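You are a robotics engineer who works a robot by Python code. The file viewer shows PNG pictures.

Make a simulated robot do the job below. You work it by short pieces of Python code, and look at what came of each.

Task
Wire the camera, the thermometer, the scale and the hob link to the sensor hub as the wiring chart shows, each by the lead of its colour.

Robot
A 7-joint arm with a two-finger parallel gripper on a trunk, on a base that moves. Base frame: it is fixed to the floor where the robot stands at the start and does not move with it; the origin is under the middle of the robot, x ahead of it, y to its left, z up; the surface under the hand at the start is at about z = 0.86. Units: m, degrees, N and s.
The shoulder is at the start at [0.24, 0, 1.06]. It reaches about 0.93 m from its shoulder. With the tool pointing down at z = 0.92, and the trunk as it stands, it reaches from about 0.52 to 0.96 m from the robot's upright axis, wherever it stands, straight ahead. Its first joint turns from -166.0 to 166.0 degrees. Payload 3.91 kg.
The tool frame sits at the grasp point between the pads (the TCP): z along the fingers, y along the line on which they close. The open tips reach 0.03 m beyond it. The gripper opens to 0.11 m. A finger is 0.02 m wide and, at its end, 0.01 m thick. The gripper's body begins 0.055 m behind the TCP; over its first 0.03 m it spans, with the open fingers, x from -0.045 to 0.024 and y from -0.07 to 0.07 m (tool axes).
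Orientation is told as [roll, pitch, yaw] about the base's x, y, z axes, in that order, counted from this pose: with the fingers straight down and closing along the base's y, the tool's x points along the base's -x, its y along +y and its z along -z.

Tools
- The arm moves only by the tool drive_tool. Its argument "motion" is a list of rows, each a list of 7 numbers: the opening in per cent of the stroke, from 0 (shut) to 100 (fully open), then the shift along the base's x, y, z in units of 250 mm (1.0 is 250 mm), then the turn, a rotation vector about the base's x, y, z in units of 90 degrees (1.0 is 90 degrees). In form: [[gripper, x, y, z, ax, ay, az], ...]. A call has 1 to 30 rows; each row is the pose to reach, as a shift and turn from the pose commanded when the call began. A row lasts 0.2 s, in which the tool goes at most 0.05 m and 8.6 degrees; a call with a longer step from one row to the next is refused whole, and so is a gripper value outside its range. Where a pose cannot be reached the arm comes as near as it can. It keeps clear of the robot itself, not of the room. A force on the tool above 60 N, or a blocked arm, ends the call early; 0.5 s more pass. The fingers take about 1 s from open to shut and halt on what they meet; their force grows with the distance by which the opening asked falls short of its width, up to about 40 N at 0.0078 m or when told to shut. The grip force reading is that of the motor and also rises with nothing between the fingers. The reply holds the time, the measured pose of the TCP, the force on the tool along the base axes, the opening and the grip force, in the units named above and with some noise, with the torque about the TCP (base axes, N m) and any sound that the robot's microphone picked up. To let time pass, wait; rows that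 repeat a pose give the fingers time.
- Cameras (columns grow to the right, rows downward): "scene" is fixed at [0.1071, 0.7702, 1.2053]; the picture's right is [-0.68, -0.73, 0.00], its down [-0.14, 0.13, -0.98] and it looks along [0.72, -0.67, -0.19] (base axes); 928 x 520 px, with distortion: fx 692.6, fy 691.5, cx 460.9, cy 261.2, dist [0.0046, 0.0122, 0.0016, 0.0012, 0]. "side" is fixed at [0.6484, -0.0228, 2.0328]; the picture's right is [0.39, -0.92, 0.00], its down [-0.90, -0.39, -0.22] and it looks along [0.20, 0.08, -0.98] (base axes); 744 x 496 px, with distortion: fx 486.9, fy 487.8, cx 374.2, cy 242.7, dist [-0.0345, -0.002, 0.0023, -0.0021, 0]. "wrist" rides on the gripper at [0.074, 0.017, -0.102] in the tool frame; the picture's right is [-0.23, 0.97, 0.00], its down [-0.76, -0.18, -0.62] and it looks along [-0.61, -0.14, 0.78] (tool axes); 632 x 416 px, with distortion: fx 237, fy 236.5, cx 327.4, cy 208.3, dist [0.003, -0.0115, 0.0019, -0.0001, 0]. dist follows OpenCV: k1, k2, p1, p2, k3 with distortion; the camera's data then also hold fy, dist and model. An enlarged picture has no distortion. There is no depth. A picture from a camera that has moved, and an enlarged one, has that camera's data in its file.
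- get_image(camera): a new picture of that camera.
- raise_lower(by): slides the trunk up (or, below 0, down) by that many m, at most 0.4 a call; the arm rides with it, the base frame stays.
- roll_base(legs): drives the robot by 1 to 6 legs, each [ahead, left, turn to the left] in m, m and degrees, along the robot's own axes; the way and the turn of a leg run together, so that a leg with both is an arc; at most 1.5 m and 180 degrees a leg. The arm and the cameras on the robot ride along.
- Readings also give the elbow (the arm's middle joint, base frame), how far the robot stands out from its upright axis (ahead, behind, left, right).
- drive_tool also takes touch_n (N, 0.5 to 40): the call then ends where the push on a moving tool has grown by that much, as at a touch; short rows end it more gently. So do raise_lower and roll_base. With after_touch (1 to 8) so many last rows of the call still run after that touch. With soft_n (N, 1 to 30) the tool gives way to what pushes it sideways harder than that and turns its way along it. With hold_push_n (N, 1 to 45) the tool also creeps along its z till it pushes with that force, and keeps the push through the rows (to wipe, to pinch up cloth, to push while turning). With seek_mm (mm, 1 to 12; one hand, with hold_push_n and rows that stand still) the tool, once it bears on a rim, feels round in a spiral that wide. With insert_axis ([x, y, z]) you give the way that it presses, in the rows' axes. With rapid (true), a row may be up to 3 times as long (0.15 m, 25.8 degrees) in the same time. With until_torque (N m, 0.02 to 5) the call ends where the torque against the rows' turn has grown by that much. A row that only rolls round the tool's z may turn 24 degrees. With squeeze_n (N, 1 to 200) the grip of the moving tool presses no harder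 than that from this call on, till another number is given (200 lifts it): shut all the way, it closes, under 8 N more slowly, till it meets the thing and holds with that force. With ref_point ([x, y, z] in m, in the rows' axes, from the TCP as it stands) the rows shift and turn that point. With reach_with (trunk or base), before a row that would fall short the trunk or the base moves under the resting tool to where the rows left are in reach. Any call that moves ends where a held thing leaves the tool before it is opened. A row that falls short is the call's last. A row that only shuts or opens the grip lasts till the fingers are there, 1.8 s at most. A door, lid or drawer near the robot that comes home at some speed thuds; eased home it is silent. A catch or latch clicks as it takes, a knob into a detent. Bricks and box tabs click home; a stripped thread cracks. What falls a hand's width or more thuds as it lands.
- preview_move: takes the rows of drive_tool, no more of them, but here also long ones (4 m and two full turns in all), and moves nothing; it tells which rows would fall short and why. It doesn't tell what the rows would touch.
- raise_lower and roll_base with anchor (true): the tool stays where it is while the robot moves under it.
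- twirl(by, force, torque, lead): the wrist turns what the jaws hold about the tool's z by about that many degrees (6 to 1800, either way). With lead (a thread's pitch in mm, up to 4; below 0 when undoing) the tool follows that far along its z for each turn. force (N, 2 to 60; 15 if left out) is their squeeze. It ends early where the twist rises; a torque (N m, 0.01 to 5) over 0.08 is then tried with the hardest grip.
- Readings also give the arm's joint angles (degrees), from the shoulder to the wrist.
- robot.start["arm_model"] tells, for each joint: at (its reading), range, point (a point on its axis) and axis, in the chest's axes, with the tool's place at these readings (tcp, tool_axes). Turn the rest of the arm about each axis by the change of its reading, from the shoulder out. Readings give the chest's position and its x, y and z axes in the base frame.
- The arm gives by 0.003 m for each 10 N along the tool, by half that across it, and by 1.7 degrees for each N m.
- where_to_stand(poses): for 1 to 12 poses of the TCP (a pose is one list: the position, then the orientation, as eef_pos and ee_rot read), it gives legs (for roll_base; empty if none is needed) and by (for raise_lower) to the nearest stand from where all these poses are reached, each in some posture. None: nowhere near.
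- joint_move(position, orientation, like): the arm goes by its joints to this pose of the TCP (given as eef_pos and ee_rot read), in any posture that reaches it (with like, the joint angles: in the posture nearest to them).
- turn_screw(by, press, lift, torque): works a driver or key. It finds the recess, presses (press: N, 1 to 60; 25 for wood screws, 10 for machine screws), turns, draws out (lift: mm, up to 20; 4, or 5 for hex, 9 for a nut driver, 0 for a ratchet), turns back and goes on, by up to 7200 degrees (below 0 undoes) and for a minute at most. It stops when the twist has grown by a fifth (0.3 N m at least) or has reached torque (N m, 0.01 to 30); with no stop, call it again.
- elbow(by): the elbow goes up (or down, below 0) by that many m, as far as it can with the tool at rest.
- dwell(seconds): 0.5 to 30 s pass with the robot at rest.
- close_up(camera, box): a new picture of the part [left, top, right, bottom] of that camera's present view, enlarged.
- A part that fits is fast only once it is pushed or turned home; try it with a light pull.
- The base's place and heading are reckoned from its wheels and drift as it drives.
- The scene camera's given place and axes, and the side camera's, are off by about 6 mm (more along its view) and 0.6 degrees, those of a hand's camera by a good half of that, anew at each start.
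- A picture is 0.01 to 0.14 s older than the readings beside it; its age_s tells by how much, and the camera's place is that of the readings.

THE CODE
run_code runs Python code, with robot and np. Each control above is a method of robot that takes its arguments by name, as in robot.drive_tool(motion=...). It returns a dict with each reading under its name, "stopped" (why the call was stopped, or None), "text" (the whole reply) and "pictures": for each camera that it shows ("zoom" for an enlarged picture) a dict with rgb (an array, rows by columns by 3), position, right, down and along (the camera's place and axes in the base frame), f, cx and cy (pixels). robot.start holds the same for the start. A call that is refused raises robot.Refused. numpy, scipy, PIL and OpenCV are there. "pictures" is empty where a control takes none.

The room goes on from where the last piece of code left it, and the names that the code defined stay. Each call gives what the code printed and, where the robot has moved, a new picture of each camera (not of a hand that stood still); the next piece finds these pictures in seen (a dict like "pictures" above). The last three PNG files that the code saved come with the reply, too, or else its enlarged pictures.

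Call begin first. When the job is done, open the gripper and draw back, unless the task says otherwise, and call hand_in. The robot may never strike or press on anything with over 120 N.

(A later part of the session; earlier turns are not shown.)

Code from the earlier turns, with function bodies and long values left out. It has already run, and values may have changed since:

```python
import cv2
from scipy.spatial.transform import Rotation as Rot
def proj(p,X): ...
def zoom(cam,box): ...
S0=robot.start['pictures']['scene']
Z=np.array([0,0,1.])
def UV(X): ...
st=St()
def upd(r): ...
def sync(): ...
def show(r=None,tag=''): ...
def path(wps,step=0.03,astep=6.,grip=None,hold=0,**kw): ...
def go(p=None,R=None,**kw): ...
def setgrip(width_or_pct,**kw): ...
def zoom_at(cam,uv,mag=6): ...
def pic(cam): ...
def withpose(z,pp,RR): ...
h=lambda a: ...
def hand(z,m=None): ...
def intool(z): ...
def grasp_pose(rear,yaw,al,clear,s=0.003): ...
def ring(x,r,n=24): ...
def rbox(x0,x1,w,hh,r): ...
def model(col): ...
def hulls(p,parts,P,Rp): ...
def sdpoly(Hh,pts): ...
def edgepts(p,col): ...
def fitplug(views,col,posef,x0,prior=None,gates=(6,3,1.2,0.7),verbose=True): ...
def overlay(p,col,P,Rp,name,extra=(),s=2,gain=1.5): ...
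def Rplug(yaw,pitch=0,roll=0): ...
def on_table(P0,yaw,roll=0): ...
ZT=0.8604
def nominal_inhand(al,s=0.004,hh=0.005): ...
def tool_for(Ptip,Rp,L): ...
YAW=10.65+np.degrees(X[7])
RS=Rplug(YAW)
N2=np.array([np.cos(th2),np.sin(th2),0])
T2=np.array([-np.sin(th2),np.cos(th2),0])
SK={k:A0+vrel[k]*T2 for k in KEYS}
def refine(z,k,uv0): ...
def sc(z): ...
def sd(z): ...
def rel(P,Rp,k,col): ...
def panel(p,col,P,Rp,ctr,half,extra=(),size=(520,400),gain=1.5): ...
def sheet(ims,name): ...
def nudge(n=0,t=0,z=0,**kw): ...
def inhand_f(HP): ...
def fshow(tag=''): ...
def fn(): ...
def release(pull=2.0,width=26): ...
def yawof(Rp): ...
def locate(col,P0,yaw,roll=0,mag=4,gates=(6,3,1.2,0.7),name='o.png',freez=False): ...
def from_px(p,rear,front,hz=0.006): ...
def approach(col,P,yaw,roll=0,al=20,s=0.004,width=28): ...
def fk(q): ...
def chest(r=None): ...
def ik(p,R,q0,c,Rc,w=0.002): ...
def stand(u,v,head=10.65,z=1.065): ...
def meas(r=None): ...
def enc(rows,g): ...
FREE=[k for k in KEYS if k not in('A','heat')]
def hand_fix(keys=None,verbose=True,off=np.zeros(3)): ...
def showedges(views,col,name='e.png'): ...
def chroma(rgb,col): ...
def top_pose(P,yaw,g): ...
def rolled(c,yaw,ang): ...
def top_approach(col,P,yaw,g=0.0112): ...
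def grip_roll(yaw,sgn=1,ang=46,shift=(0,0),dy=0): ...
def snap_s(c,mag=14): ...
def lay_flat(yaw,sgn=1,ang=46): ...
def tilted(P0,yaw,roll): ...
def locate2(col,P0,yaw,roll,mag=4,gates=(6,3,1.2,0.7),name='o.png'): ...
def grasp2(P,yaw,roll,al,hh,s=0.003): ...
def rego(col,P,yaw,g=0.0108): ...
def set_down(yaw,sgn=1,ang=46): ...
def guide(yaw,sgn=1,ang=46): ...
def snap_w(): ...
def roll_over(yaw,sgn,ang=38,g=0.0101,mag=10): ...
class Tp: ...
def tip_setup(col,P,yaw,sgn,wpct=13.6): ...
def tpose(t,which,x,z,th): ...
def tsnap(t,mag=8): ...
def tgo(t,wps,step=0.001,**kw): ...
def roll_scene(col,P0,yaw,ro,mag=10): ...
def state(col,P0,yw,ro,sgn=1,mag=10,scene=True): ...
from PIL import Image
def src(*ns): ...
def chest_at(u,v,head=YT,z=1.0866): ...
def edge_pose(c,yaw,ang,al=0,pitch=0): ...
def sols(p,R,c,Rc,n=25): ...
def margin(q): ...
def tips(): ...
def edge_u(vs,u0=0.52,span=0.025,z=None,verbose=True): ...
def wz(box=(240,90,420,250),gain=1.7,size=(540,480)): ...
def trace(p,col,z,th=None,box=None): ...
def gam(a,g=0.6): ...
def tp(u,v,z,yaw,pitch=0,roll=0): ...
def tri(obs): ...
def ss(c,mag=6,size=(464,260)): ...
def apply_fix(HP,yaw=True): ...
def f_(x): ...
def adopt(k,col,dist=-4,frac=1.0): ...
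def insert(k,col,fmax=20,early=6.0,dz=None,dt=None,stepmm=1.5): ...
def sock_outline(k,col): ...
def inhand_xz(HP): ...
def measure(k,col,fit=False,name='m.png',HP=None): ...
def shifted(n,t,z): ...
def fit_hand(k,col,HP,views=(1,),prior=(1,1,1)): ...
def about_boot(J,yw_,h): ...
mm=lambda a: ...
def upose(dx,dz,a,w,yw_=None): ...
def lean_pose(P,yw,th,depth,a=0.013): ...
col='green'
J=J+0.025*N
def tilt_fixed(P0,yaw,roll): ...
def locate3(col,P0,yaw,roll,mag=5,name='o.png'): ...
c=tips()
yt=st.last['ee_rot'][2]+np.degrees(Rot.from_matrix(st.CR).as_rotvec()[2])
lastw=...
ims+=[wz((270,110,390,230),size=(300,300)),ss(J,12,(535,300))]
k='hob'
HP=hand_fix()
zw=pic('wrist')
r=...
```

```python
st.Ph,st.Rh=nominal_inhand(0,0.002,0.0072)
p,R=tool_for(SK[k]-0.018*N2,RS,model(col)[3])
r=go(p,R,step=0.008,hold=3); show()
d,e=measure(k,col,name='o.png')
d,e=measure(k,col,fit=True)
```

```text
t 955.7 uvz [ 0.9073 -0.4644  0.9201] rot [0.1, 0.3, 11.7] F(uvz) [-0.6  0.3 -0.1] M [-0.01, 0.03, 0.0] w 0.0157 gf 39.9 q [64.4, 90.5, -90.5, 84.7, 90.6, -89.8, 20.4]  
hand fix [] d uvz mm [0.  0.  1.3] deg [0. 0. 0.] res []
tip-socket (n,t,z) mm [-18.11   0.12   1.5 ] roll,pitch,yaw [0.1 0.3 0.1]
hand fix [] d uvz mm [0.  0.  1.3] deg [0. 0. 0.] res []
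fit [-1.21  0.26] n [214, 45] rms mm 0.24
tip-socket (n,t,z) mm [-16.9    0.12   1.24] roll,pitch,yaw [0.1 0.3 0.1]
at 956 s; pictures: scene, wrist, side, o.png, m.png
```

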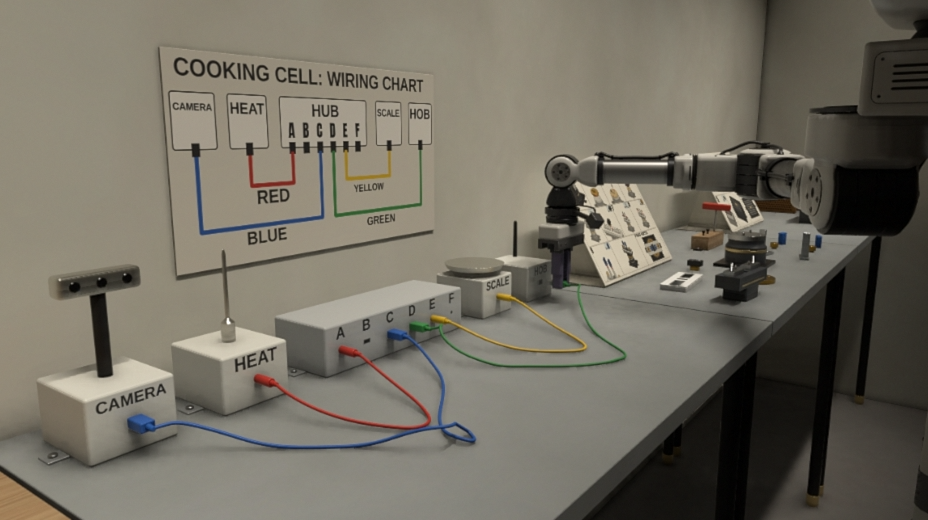

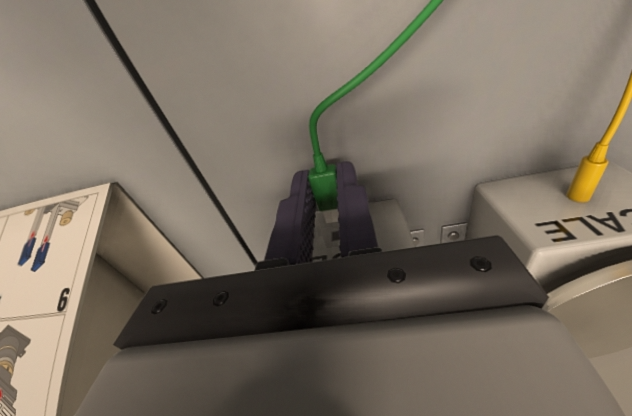

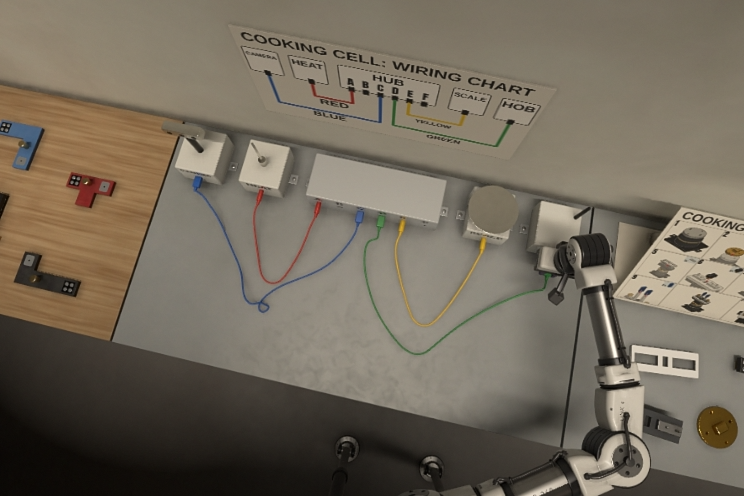

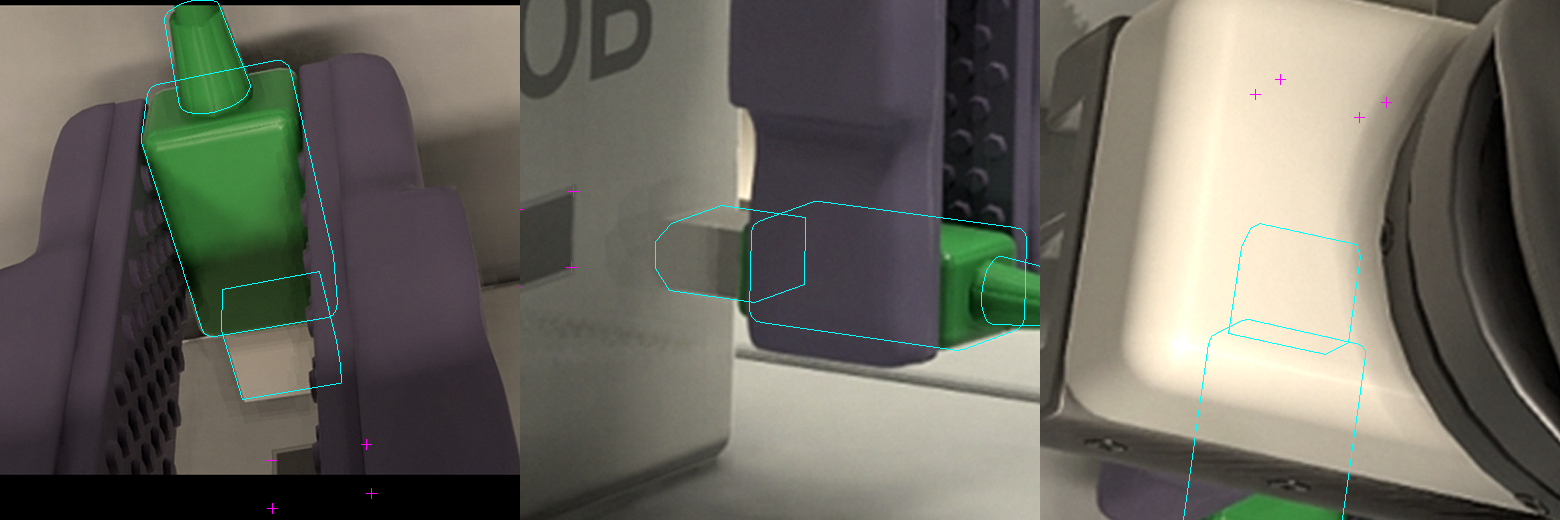

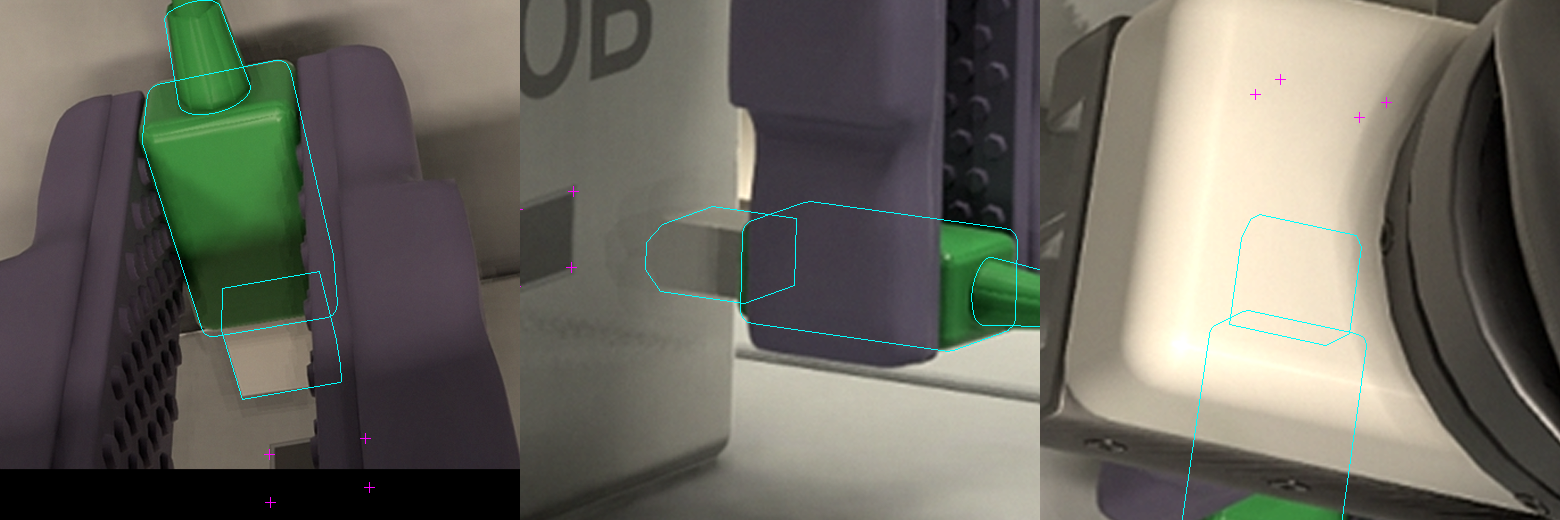

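```python
r=adopt(k,col); fshow(); d,e=measure(k,col)
z=zoom_at('scene',proj(sc(S0),SK[k]-0.008*N2),22); Image.fromarray(z['rgb']).point(lambda v:min(255,int(v*1.9))).save('o.png')
```

```text
uvz [ 921.  -464.   918.7] F(n,t,z) [-0.4  0.  -0.2] M [-0.01, 0.01, 0.02] w 0.0157  {}
hand fix [] d uvz mm [0.  0.  1.3] deg [0. 0. 0.] res []
tip-socket (n,t,z) mm [-2.87  0.19  0.26] roll,pitch,yaw [-0.1 -0.5  0.1]
at 957 s; pictures: scene, wrist, side, m.png, o.png
```

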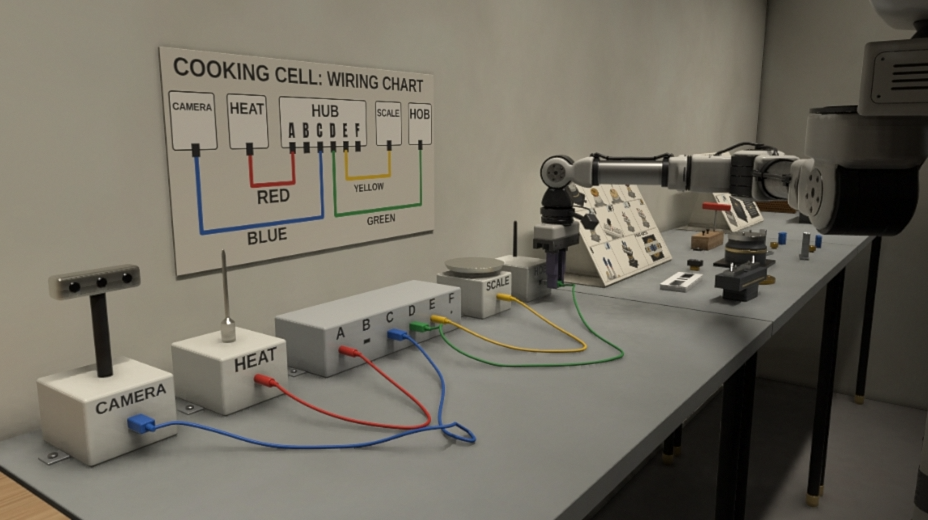

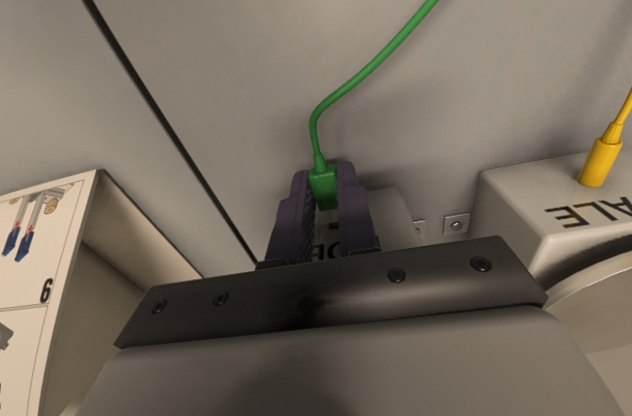

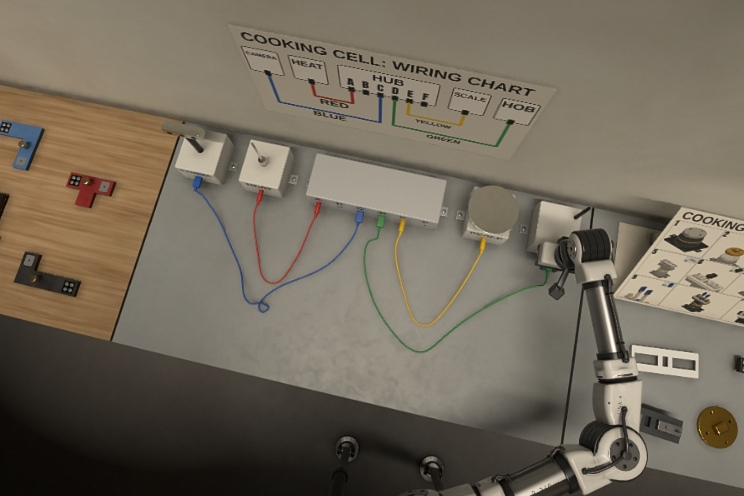

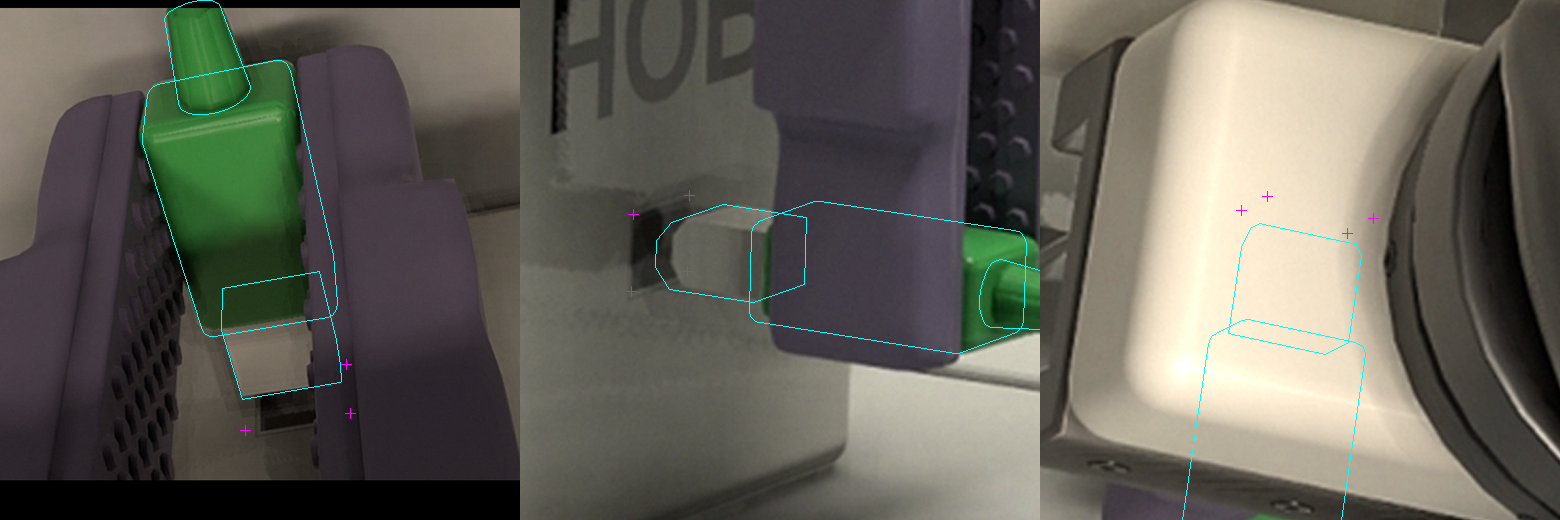

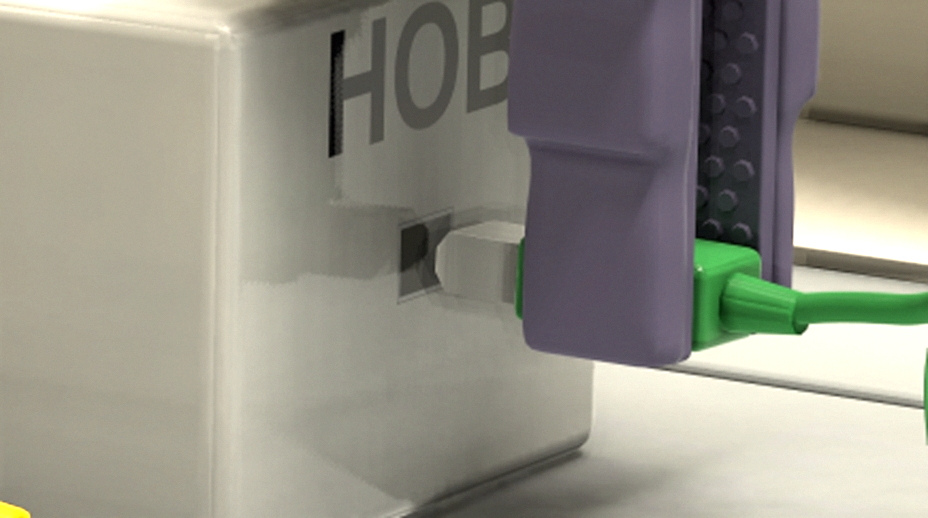

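```python
d,e=measure(k,col,HP=shifted(-0.8,-1.9,0.0))
```

```text
tip-socket (n,t,z) mm [-3.67 -1.71  0.26] roll,pitch,yaw [-0.1 -0.5  0.1]
at 957 s; pictures: m.png
```

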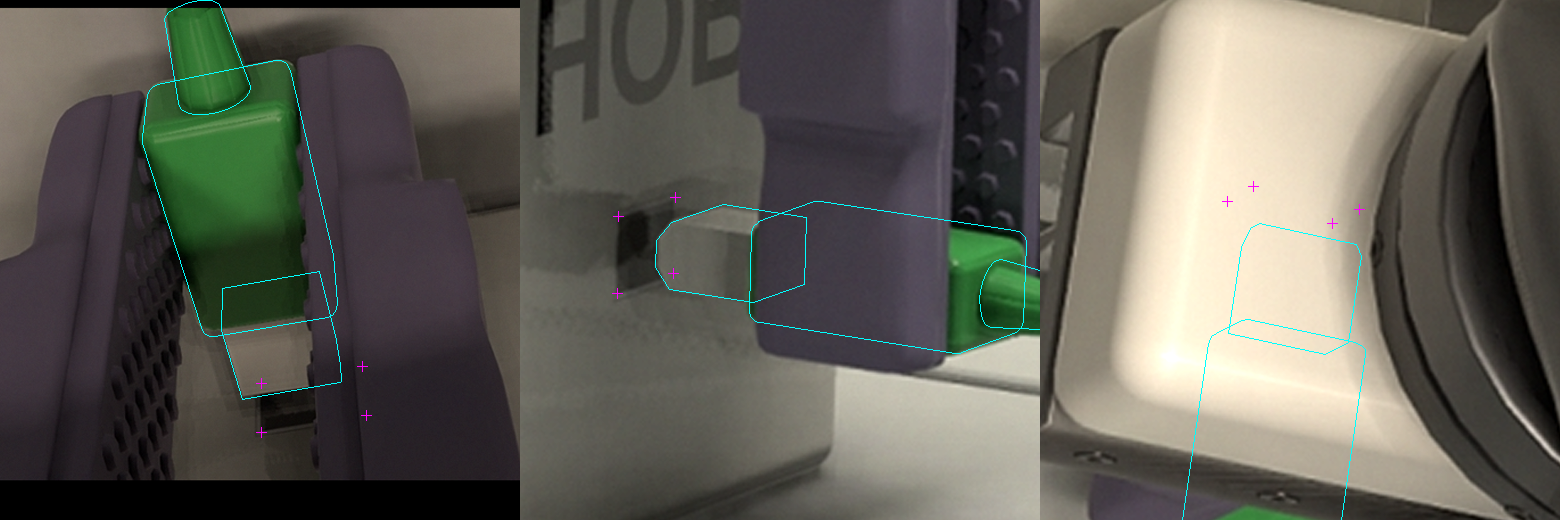

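```python
HP0=st.HP
r=nudge(0.5,1.8,0,hold=3); fshow()
d,e=measure(k,col,HP=(HP0[0]+(0.5*N2+1.8*T2)/1000,meas()[1]))
```

```text
uvz [ 922.3 -462.8  919.3] F(n,t,z) [0.  0.2 0.1] M [-0.01, 0.0, 0.01] w 0.0157  {}
tip-socket (n,t,z) mm [-3.17  0.09  0.26] roll,pitch,yaw [-0.1 -0.5  0.1]
at 958 s; pictures: scene, wrist, side, m.png
```

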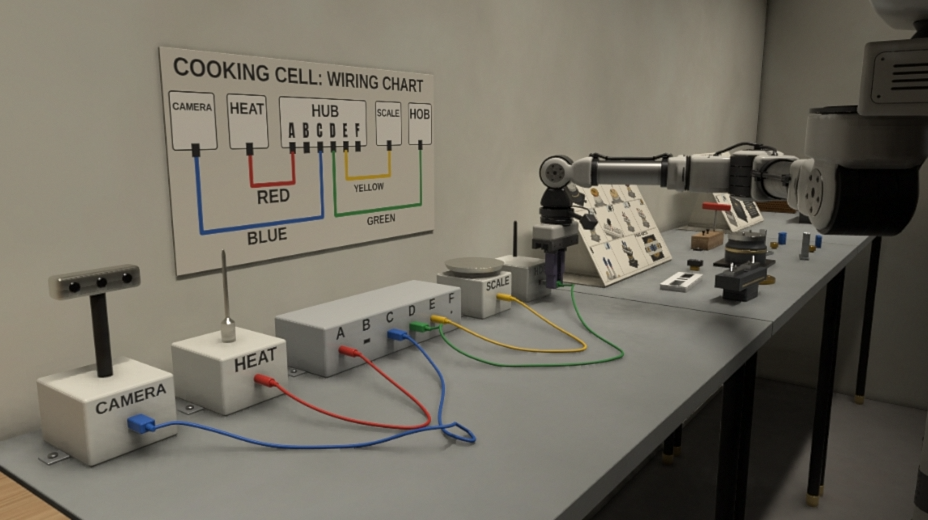

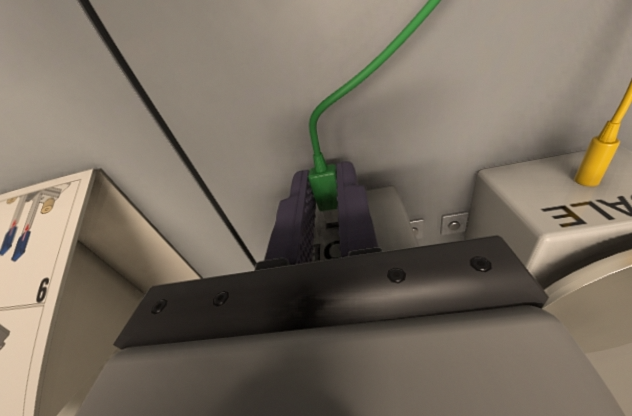

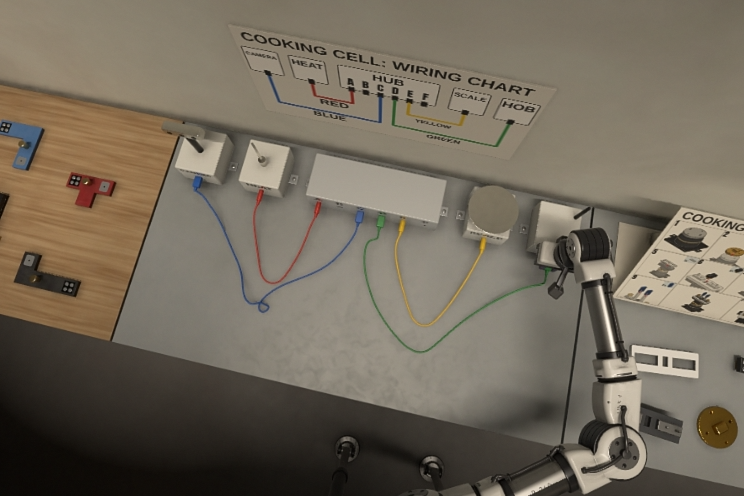

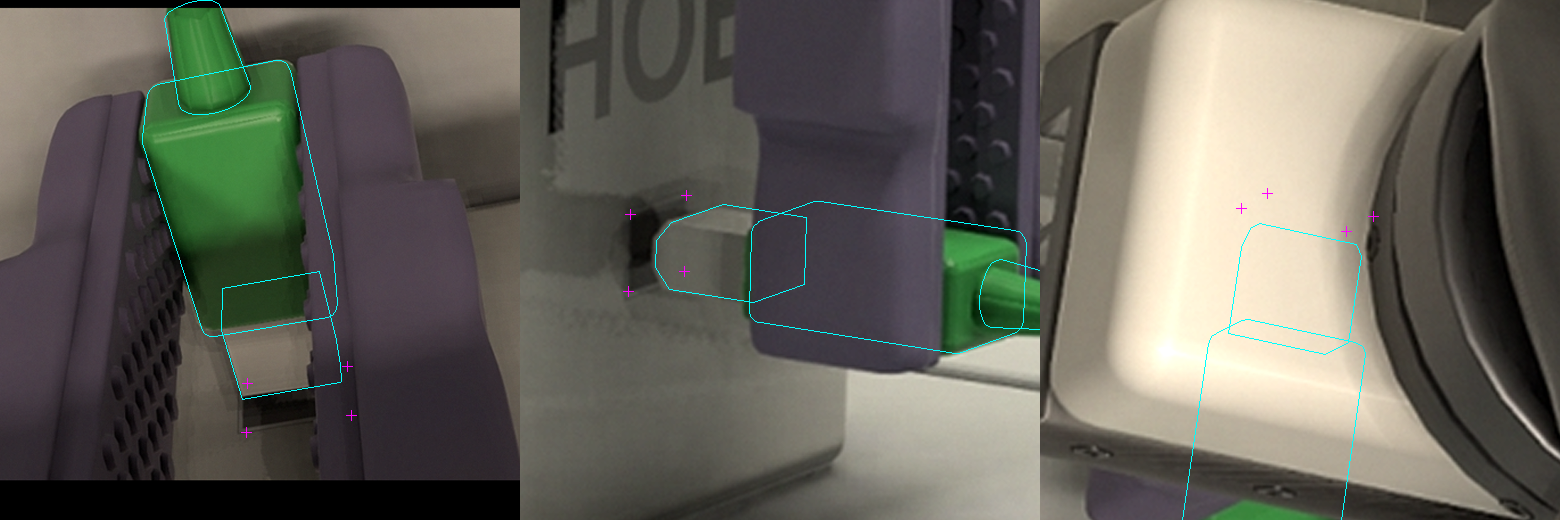

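```python
snap=insert(k,col,dz=-0.1,dt=-0.2)
```

```text
cmd 0.0 est 0.0 uvz [ 923.5 -462.3  919.2] F(n,t,z) [ 0.   0.4 -0.1] M [-0.04, 0.01, 0.02] w 0.0157  {}
cmd 1.5 est 1.4 uvz [ 924.8 -462.6  919.6] F(n,t,z) [-0.5 -1.2 -0.1] M [-0.05, -0.02, -0.07] w 0.0157  {}
cmd 3.0 est 2.4 uvz [ 926.3 -463.6  918.3] F(n,t,z) [-2.3 -1.  -0.2] M [-0.08, 0.05, -0.03] w 0.0157  {}
cmd 4.5 est 3.6 uvz [ 927.5 -462.5  918.2] F(n,t,z) [-3.6 -1.4  0.1] M [-0.07, 0.04, -0.07] w 0.0157  {}
cmd 6.0 est 4.7 uvz [ 929.5 -462.8  918.9] F(n,t,z) [-5.1 -1.1  0. ] M [-0.02, 0.12, -0.08] w 0.0157  {}
cmd 7.5 est 6.5 uvz [ 931.5 -463.9  918.3] F(n,t,z) [-4.1 -2.  -0.3] M [-0.12, 0.07, -0.07] w 0.0157  {}
cmd 9.0 est 7.4 uvz [ 930.9 -462.1  917.8] F(n,t,z) [-6.5 -2.5  0.3] M [-0.07, 0.13, -0.06] w 0.0157  {}
cmd 10.5 est 8.1 uvz [ 932.5 -462.   918.3] F(n,t,z) [-9.7 -1.1  0.2] M [-0.06, 0.2, -0.03] w 0.0157  {}
cmd 12.0 est 9.2 uvz [ 933.4 -463.3  918.6] F(n,t,z) [-11.1  -1.3   0.3] M [-0.08, 0.24, -0.01] w 0.0157  {}
cmd 13.5 est 10.4 uvz [ 933.8 -463.2  918.6] F(n,t,z) [-12.6  -1.1  -0.1] M [-0.08, 0.25, -0.02] w 0.0157  {}
cmd 15.0 est 12.7 uvz [ 937.1 -462.8  919.2] F(n,t,z) [-9.3 -0.7  0.1] M [-0.06, 0.18, 0.03] w 0.0157  {'heard': 'snap'}
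    ['heard: snap']
cmd 16.5 est 14.0 uvz [ 937.3 -462.4  919.1] F(n,t,z) [-10.1  -1.1   0.6] M [-0.08, 0.21, 0.0] w 0.0157  {}
cmd 18.0 est 14.4 uvz [ 937.5 -462.3  919.2] F(n,t,z) [-14.4  -2.2   0.5] M [-0.15, 0.37, 0.01] w 0.0156  {}
snap True
hand fix [] d uvz mm [0.  0.  1.3] deg [0. 0. 0.] res []
tip-socket (n,t,z) mm [13.21  1.5   0.18] roll,pitch,yaw [-0.2  0.6  0. ]
at 971 s; pictures: scene, wrist, side, m.png
```

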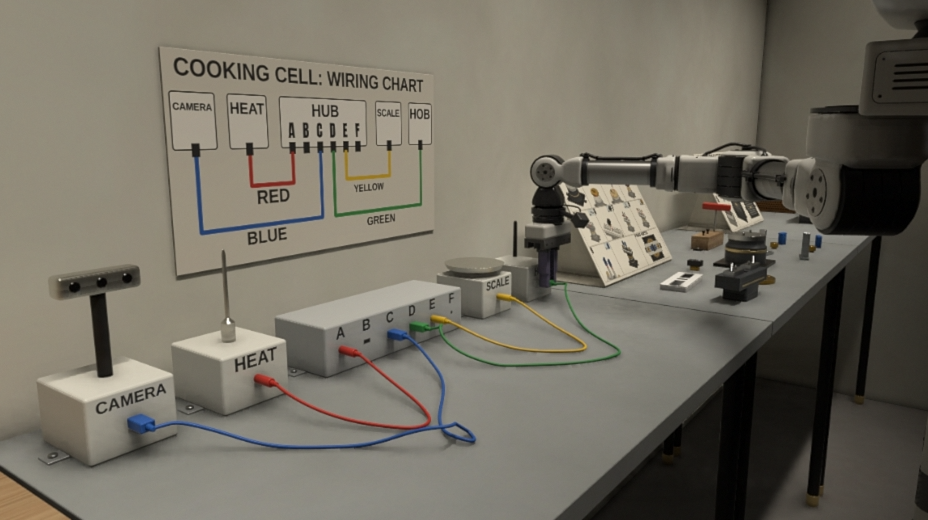

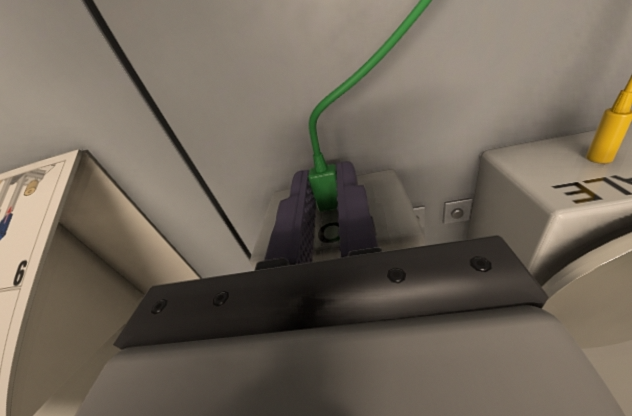

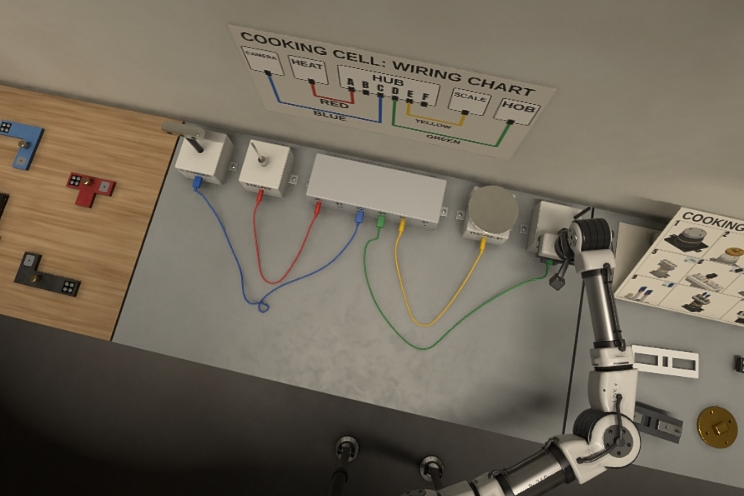

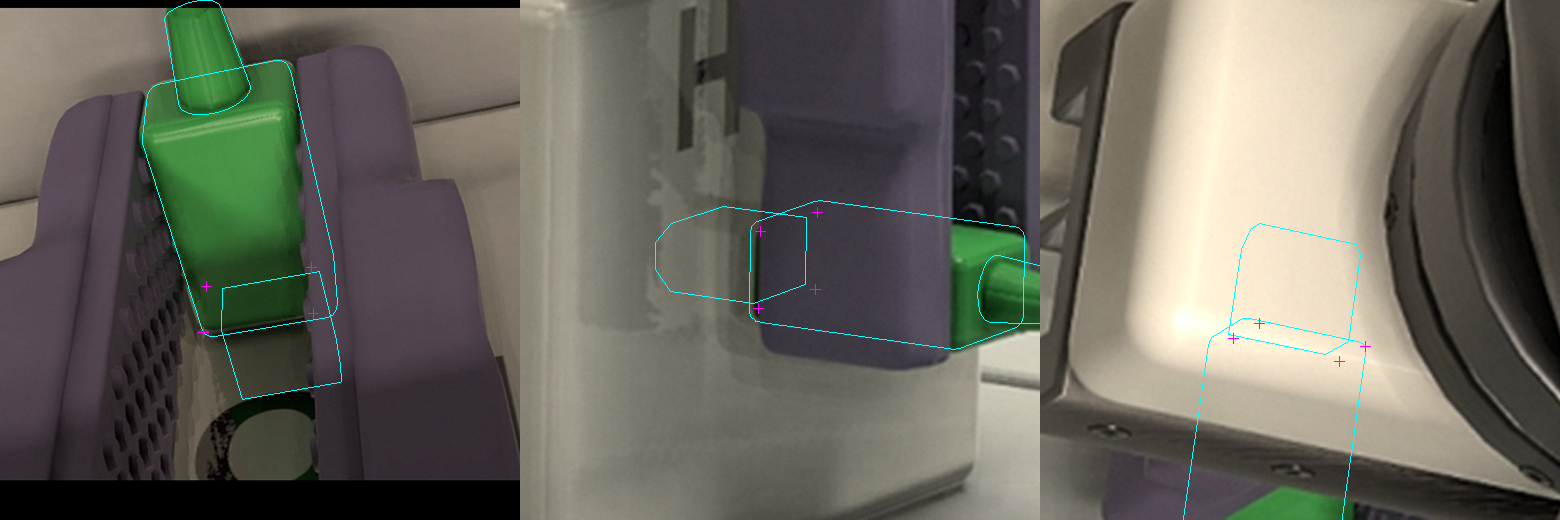

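```python
release(pull=2.0,width=24)
r=go(st.p+0.04*Z-0.008*N2,step=0.008,hold=1); FREE.remove('hob')
r=path([tp(0.85,-0.45,1.0,YAW,0),tp(0.76,-0.38,1.06,YAW,0)],step=0.02,hold=1)
r=setgrip(100); r=upd(robot.roll_base(legs=[[-0.3,0.1,0]])); sync(); r=upd(robot.dwell(seconds=5)); show()
keys=['cam','heat','A','C','D','E','scale','hob']
ims=[]
for k_ in keys:
    cpt=SK[k_]-0.016*N2; dist=(cpt-S0['position'])@S0['along']; z=sc(zoom_at('scene',proj(sc(S0),cpt),8))
    cc=proj(z,cpt); hw=0.04*z['f']/dist
    ims.append(Image.fromarray(z['rgb']).crop((int(cc[0]-hw),int(cc[1]-hw*0.9),int(cc[0]+hw),int(cc[1]+hw*0.6))).resize((400,300),Image.LANCZOS).point(lambda v:min(255,int(v*1.4))))
o=Image.new('RGB',(1600,600))
for i,im in enumerate(ims): o.paste(im,(400*(i%4),300*(i//4)))
o.save('o.png')
z=zoom('side',[150,10,620,323]); Image.fromarray(z['rgb']).resize((1488,992),Image.LANCZOS).save('s.png')
```

```text
ease uvz [ 937.4 -462.4  919.1] F(n,t,z) [-8.1 -2.1 -0.4] M [-0.1, 0.22, 0.02] w 0.0156  {}
ease uvz [ 937.2 -462.4  918.9] F(n,t,z) [-1.7 -1.6 -0.6] M [-0.08, 0.1, 0.0] w 0.0156  {}
ease uvz [ 937.2 -462.4  918.9] F(n,t,z) [-2.  -1.5 -0.3] M [-0.05, 0.11, 0.0] w 0.0156  {}
ease uvz [ 937.  -462.3  918.8] F(n,t,z) [ 1.6 -2.8  0.1] M [-0.08, 0.0, -0.02] w 0.0156  {}
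rest uvz [ 937.  -462.3  918.8] F(n,t,z) [ 1.4 -3.1  0. ] M [-0.08, 0.06, 0.02] w 0.0156  {}
open uvz [ 936.5 -462.7  918.8] F(n,t,z) [-0.3  0.4  0. ] M [0.01, 0.04, 0.02] w 0.0271  {}
 t 990.2 uvz [ 0.4615 -0.2639  1.0902] rot [-0.2, 0.2, 11.4] F(uvz) [0.9 0.8 0.1] M [0.02, -0.03, 0.0] w 0.1101 gf 0.1 q [76.0, 106.2, -71.7, 114.8, 112.7, -99.3, 43.5]
at 990 s; pictures: scene, wrist, side, o.png, s.png
```

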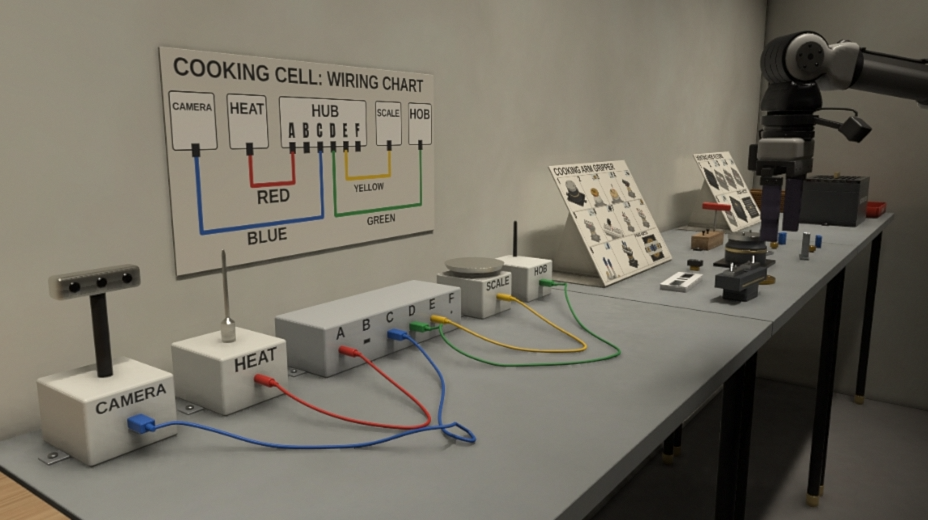

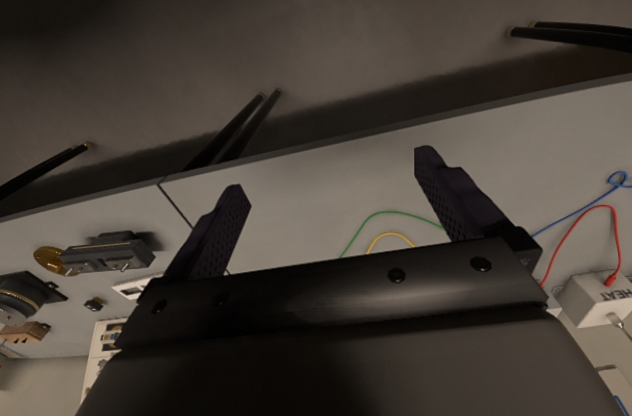

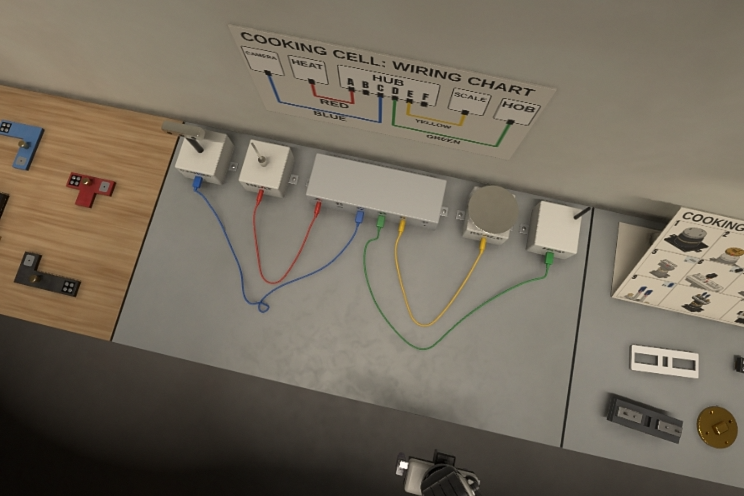

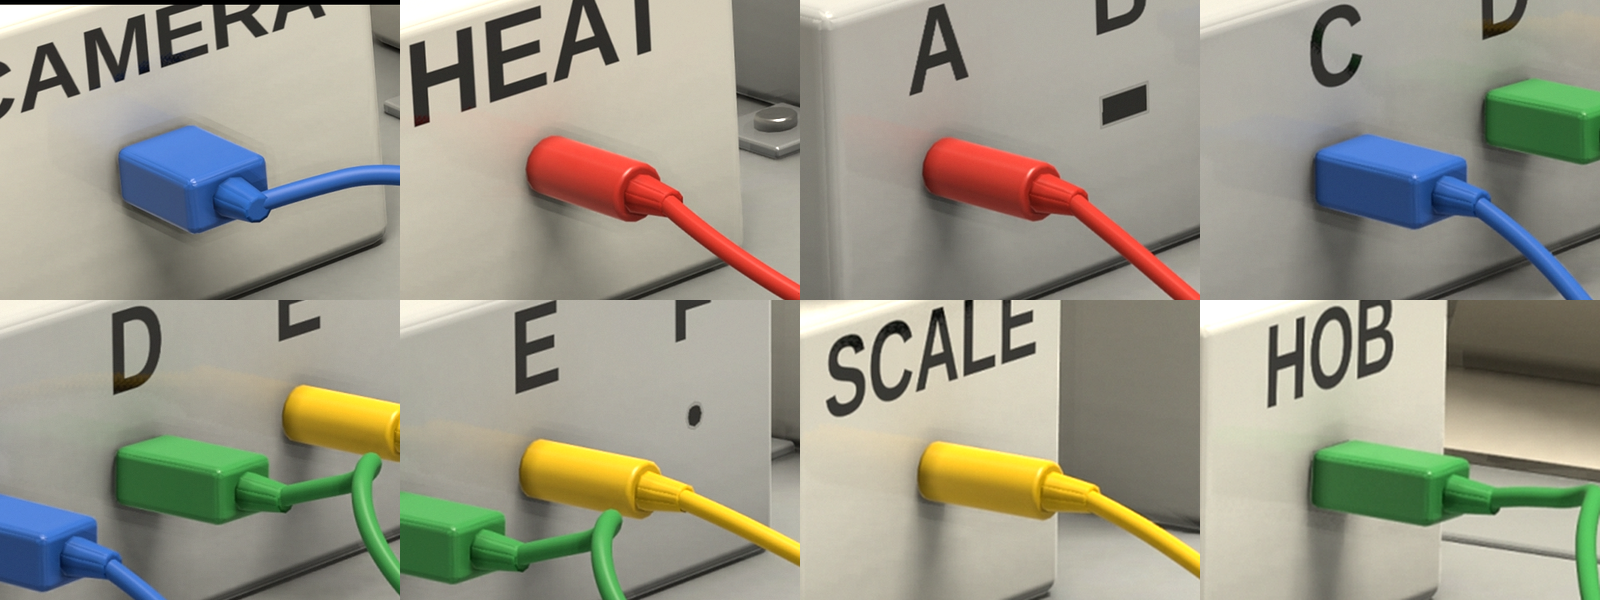

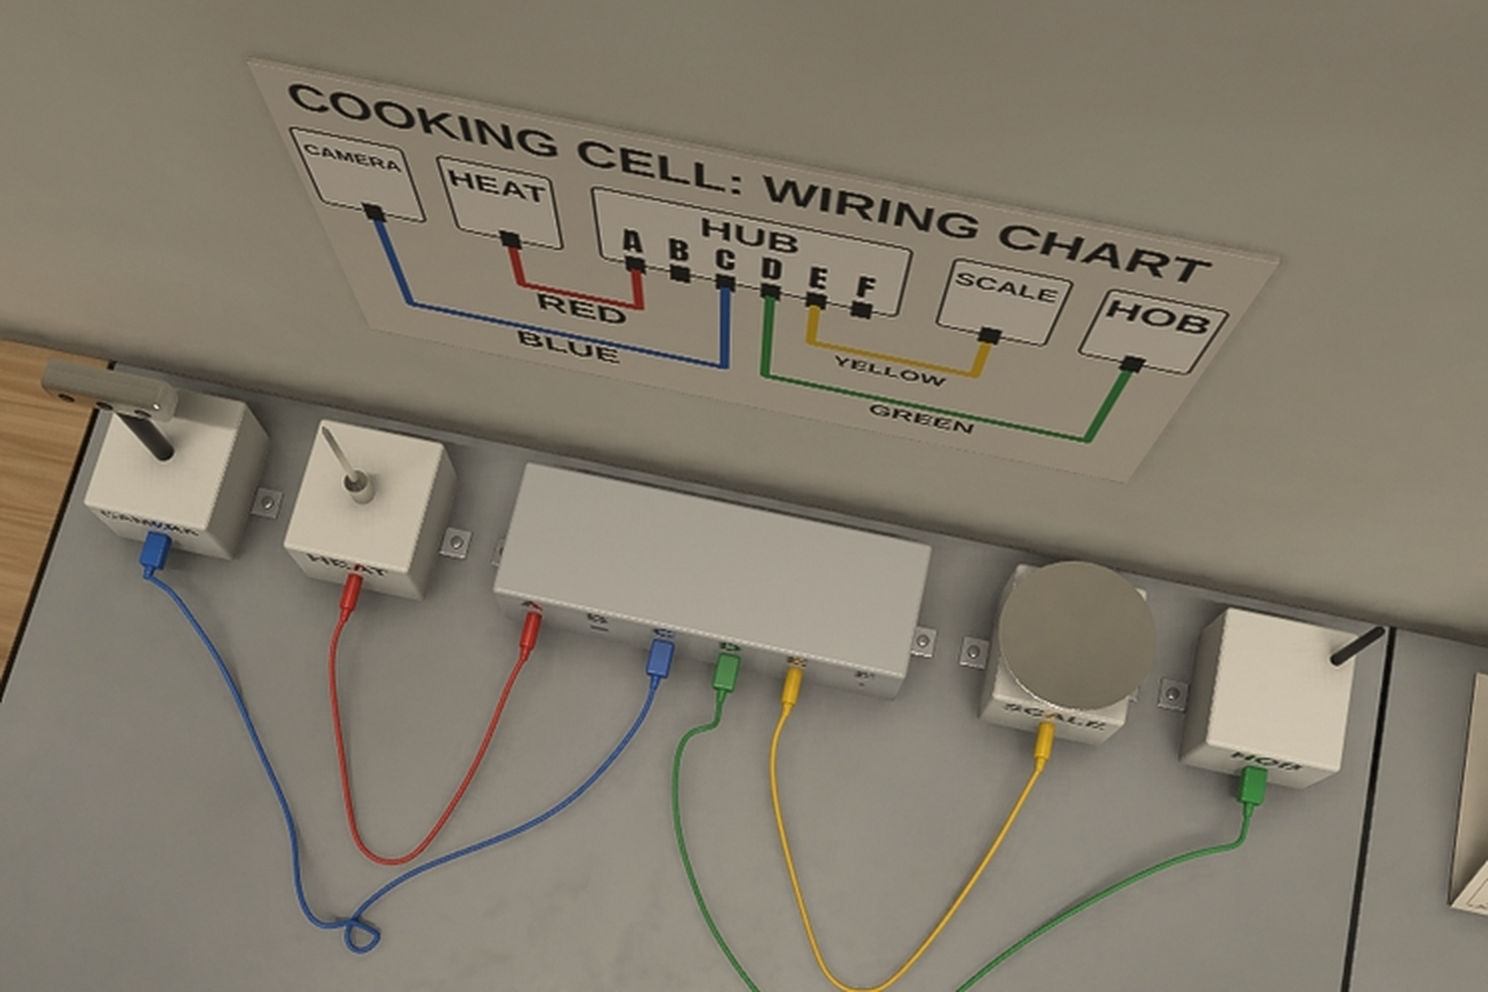

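```python
rows=[]
for cam in('side','scene'):
    a=np.asarray(robot.start['pictures'][cam]['rgb']); b=np.asarray(pic(cam)['rgb'])
    ga,gb=[cv2.GaussianBlur(x.astype('float32'),(0,0),1.0) for x in(a,b)]; gb*=np.median(ga)/np.median(gb)
    dif=np.clip(np.abs(ga-gb).max(2)*4,0,255).astype('uint8')
    sheet([Image.fromarray(a),Image.fromarray(dif).convert('RGB')],'d_%s.png'%cam)
```

```text
at 990 s; pictures: d_side.png, d_scene.png
```

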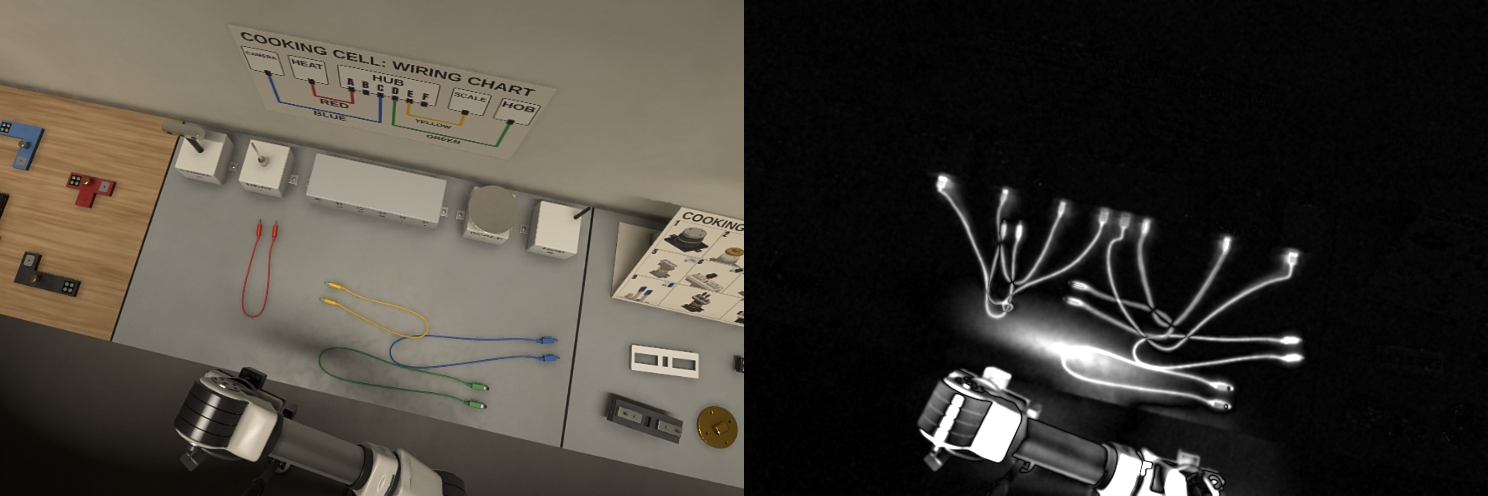

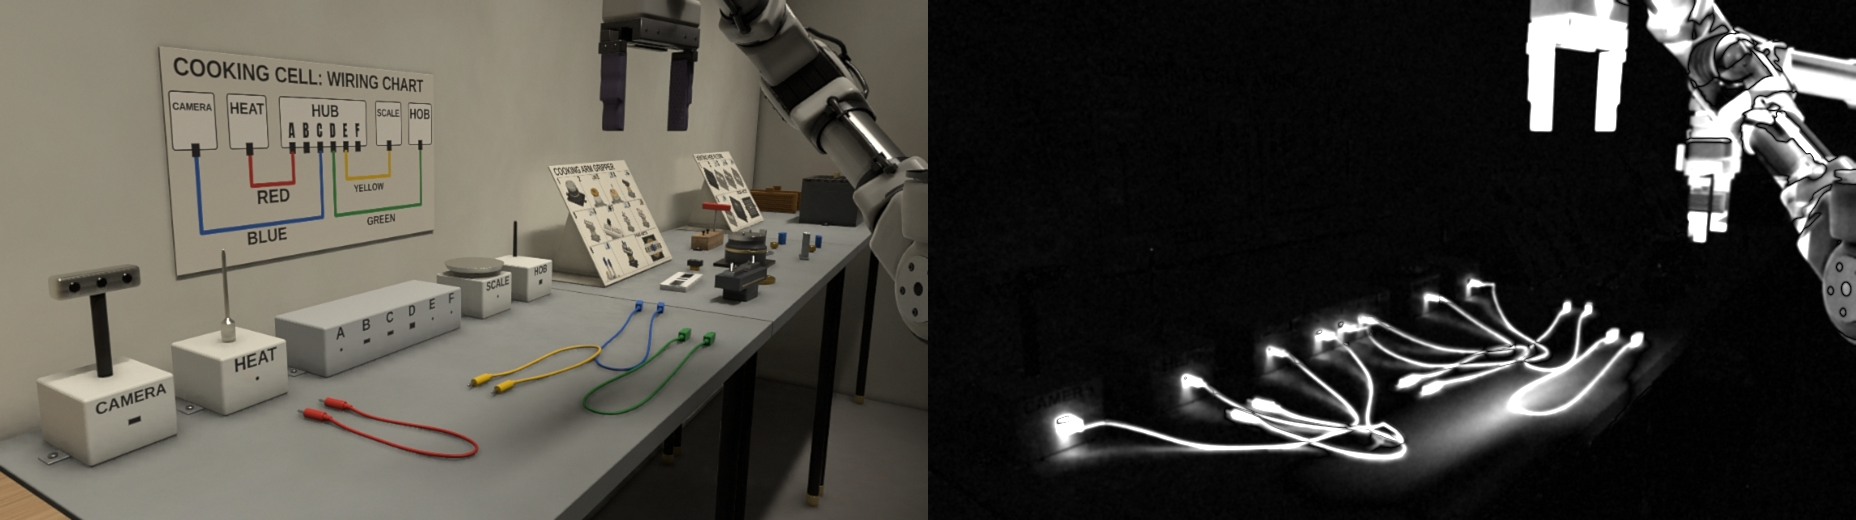

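Request:
hand_in()

```text
Handed in.
```

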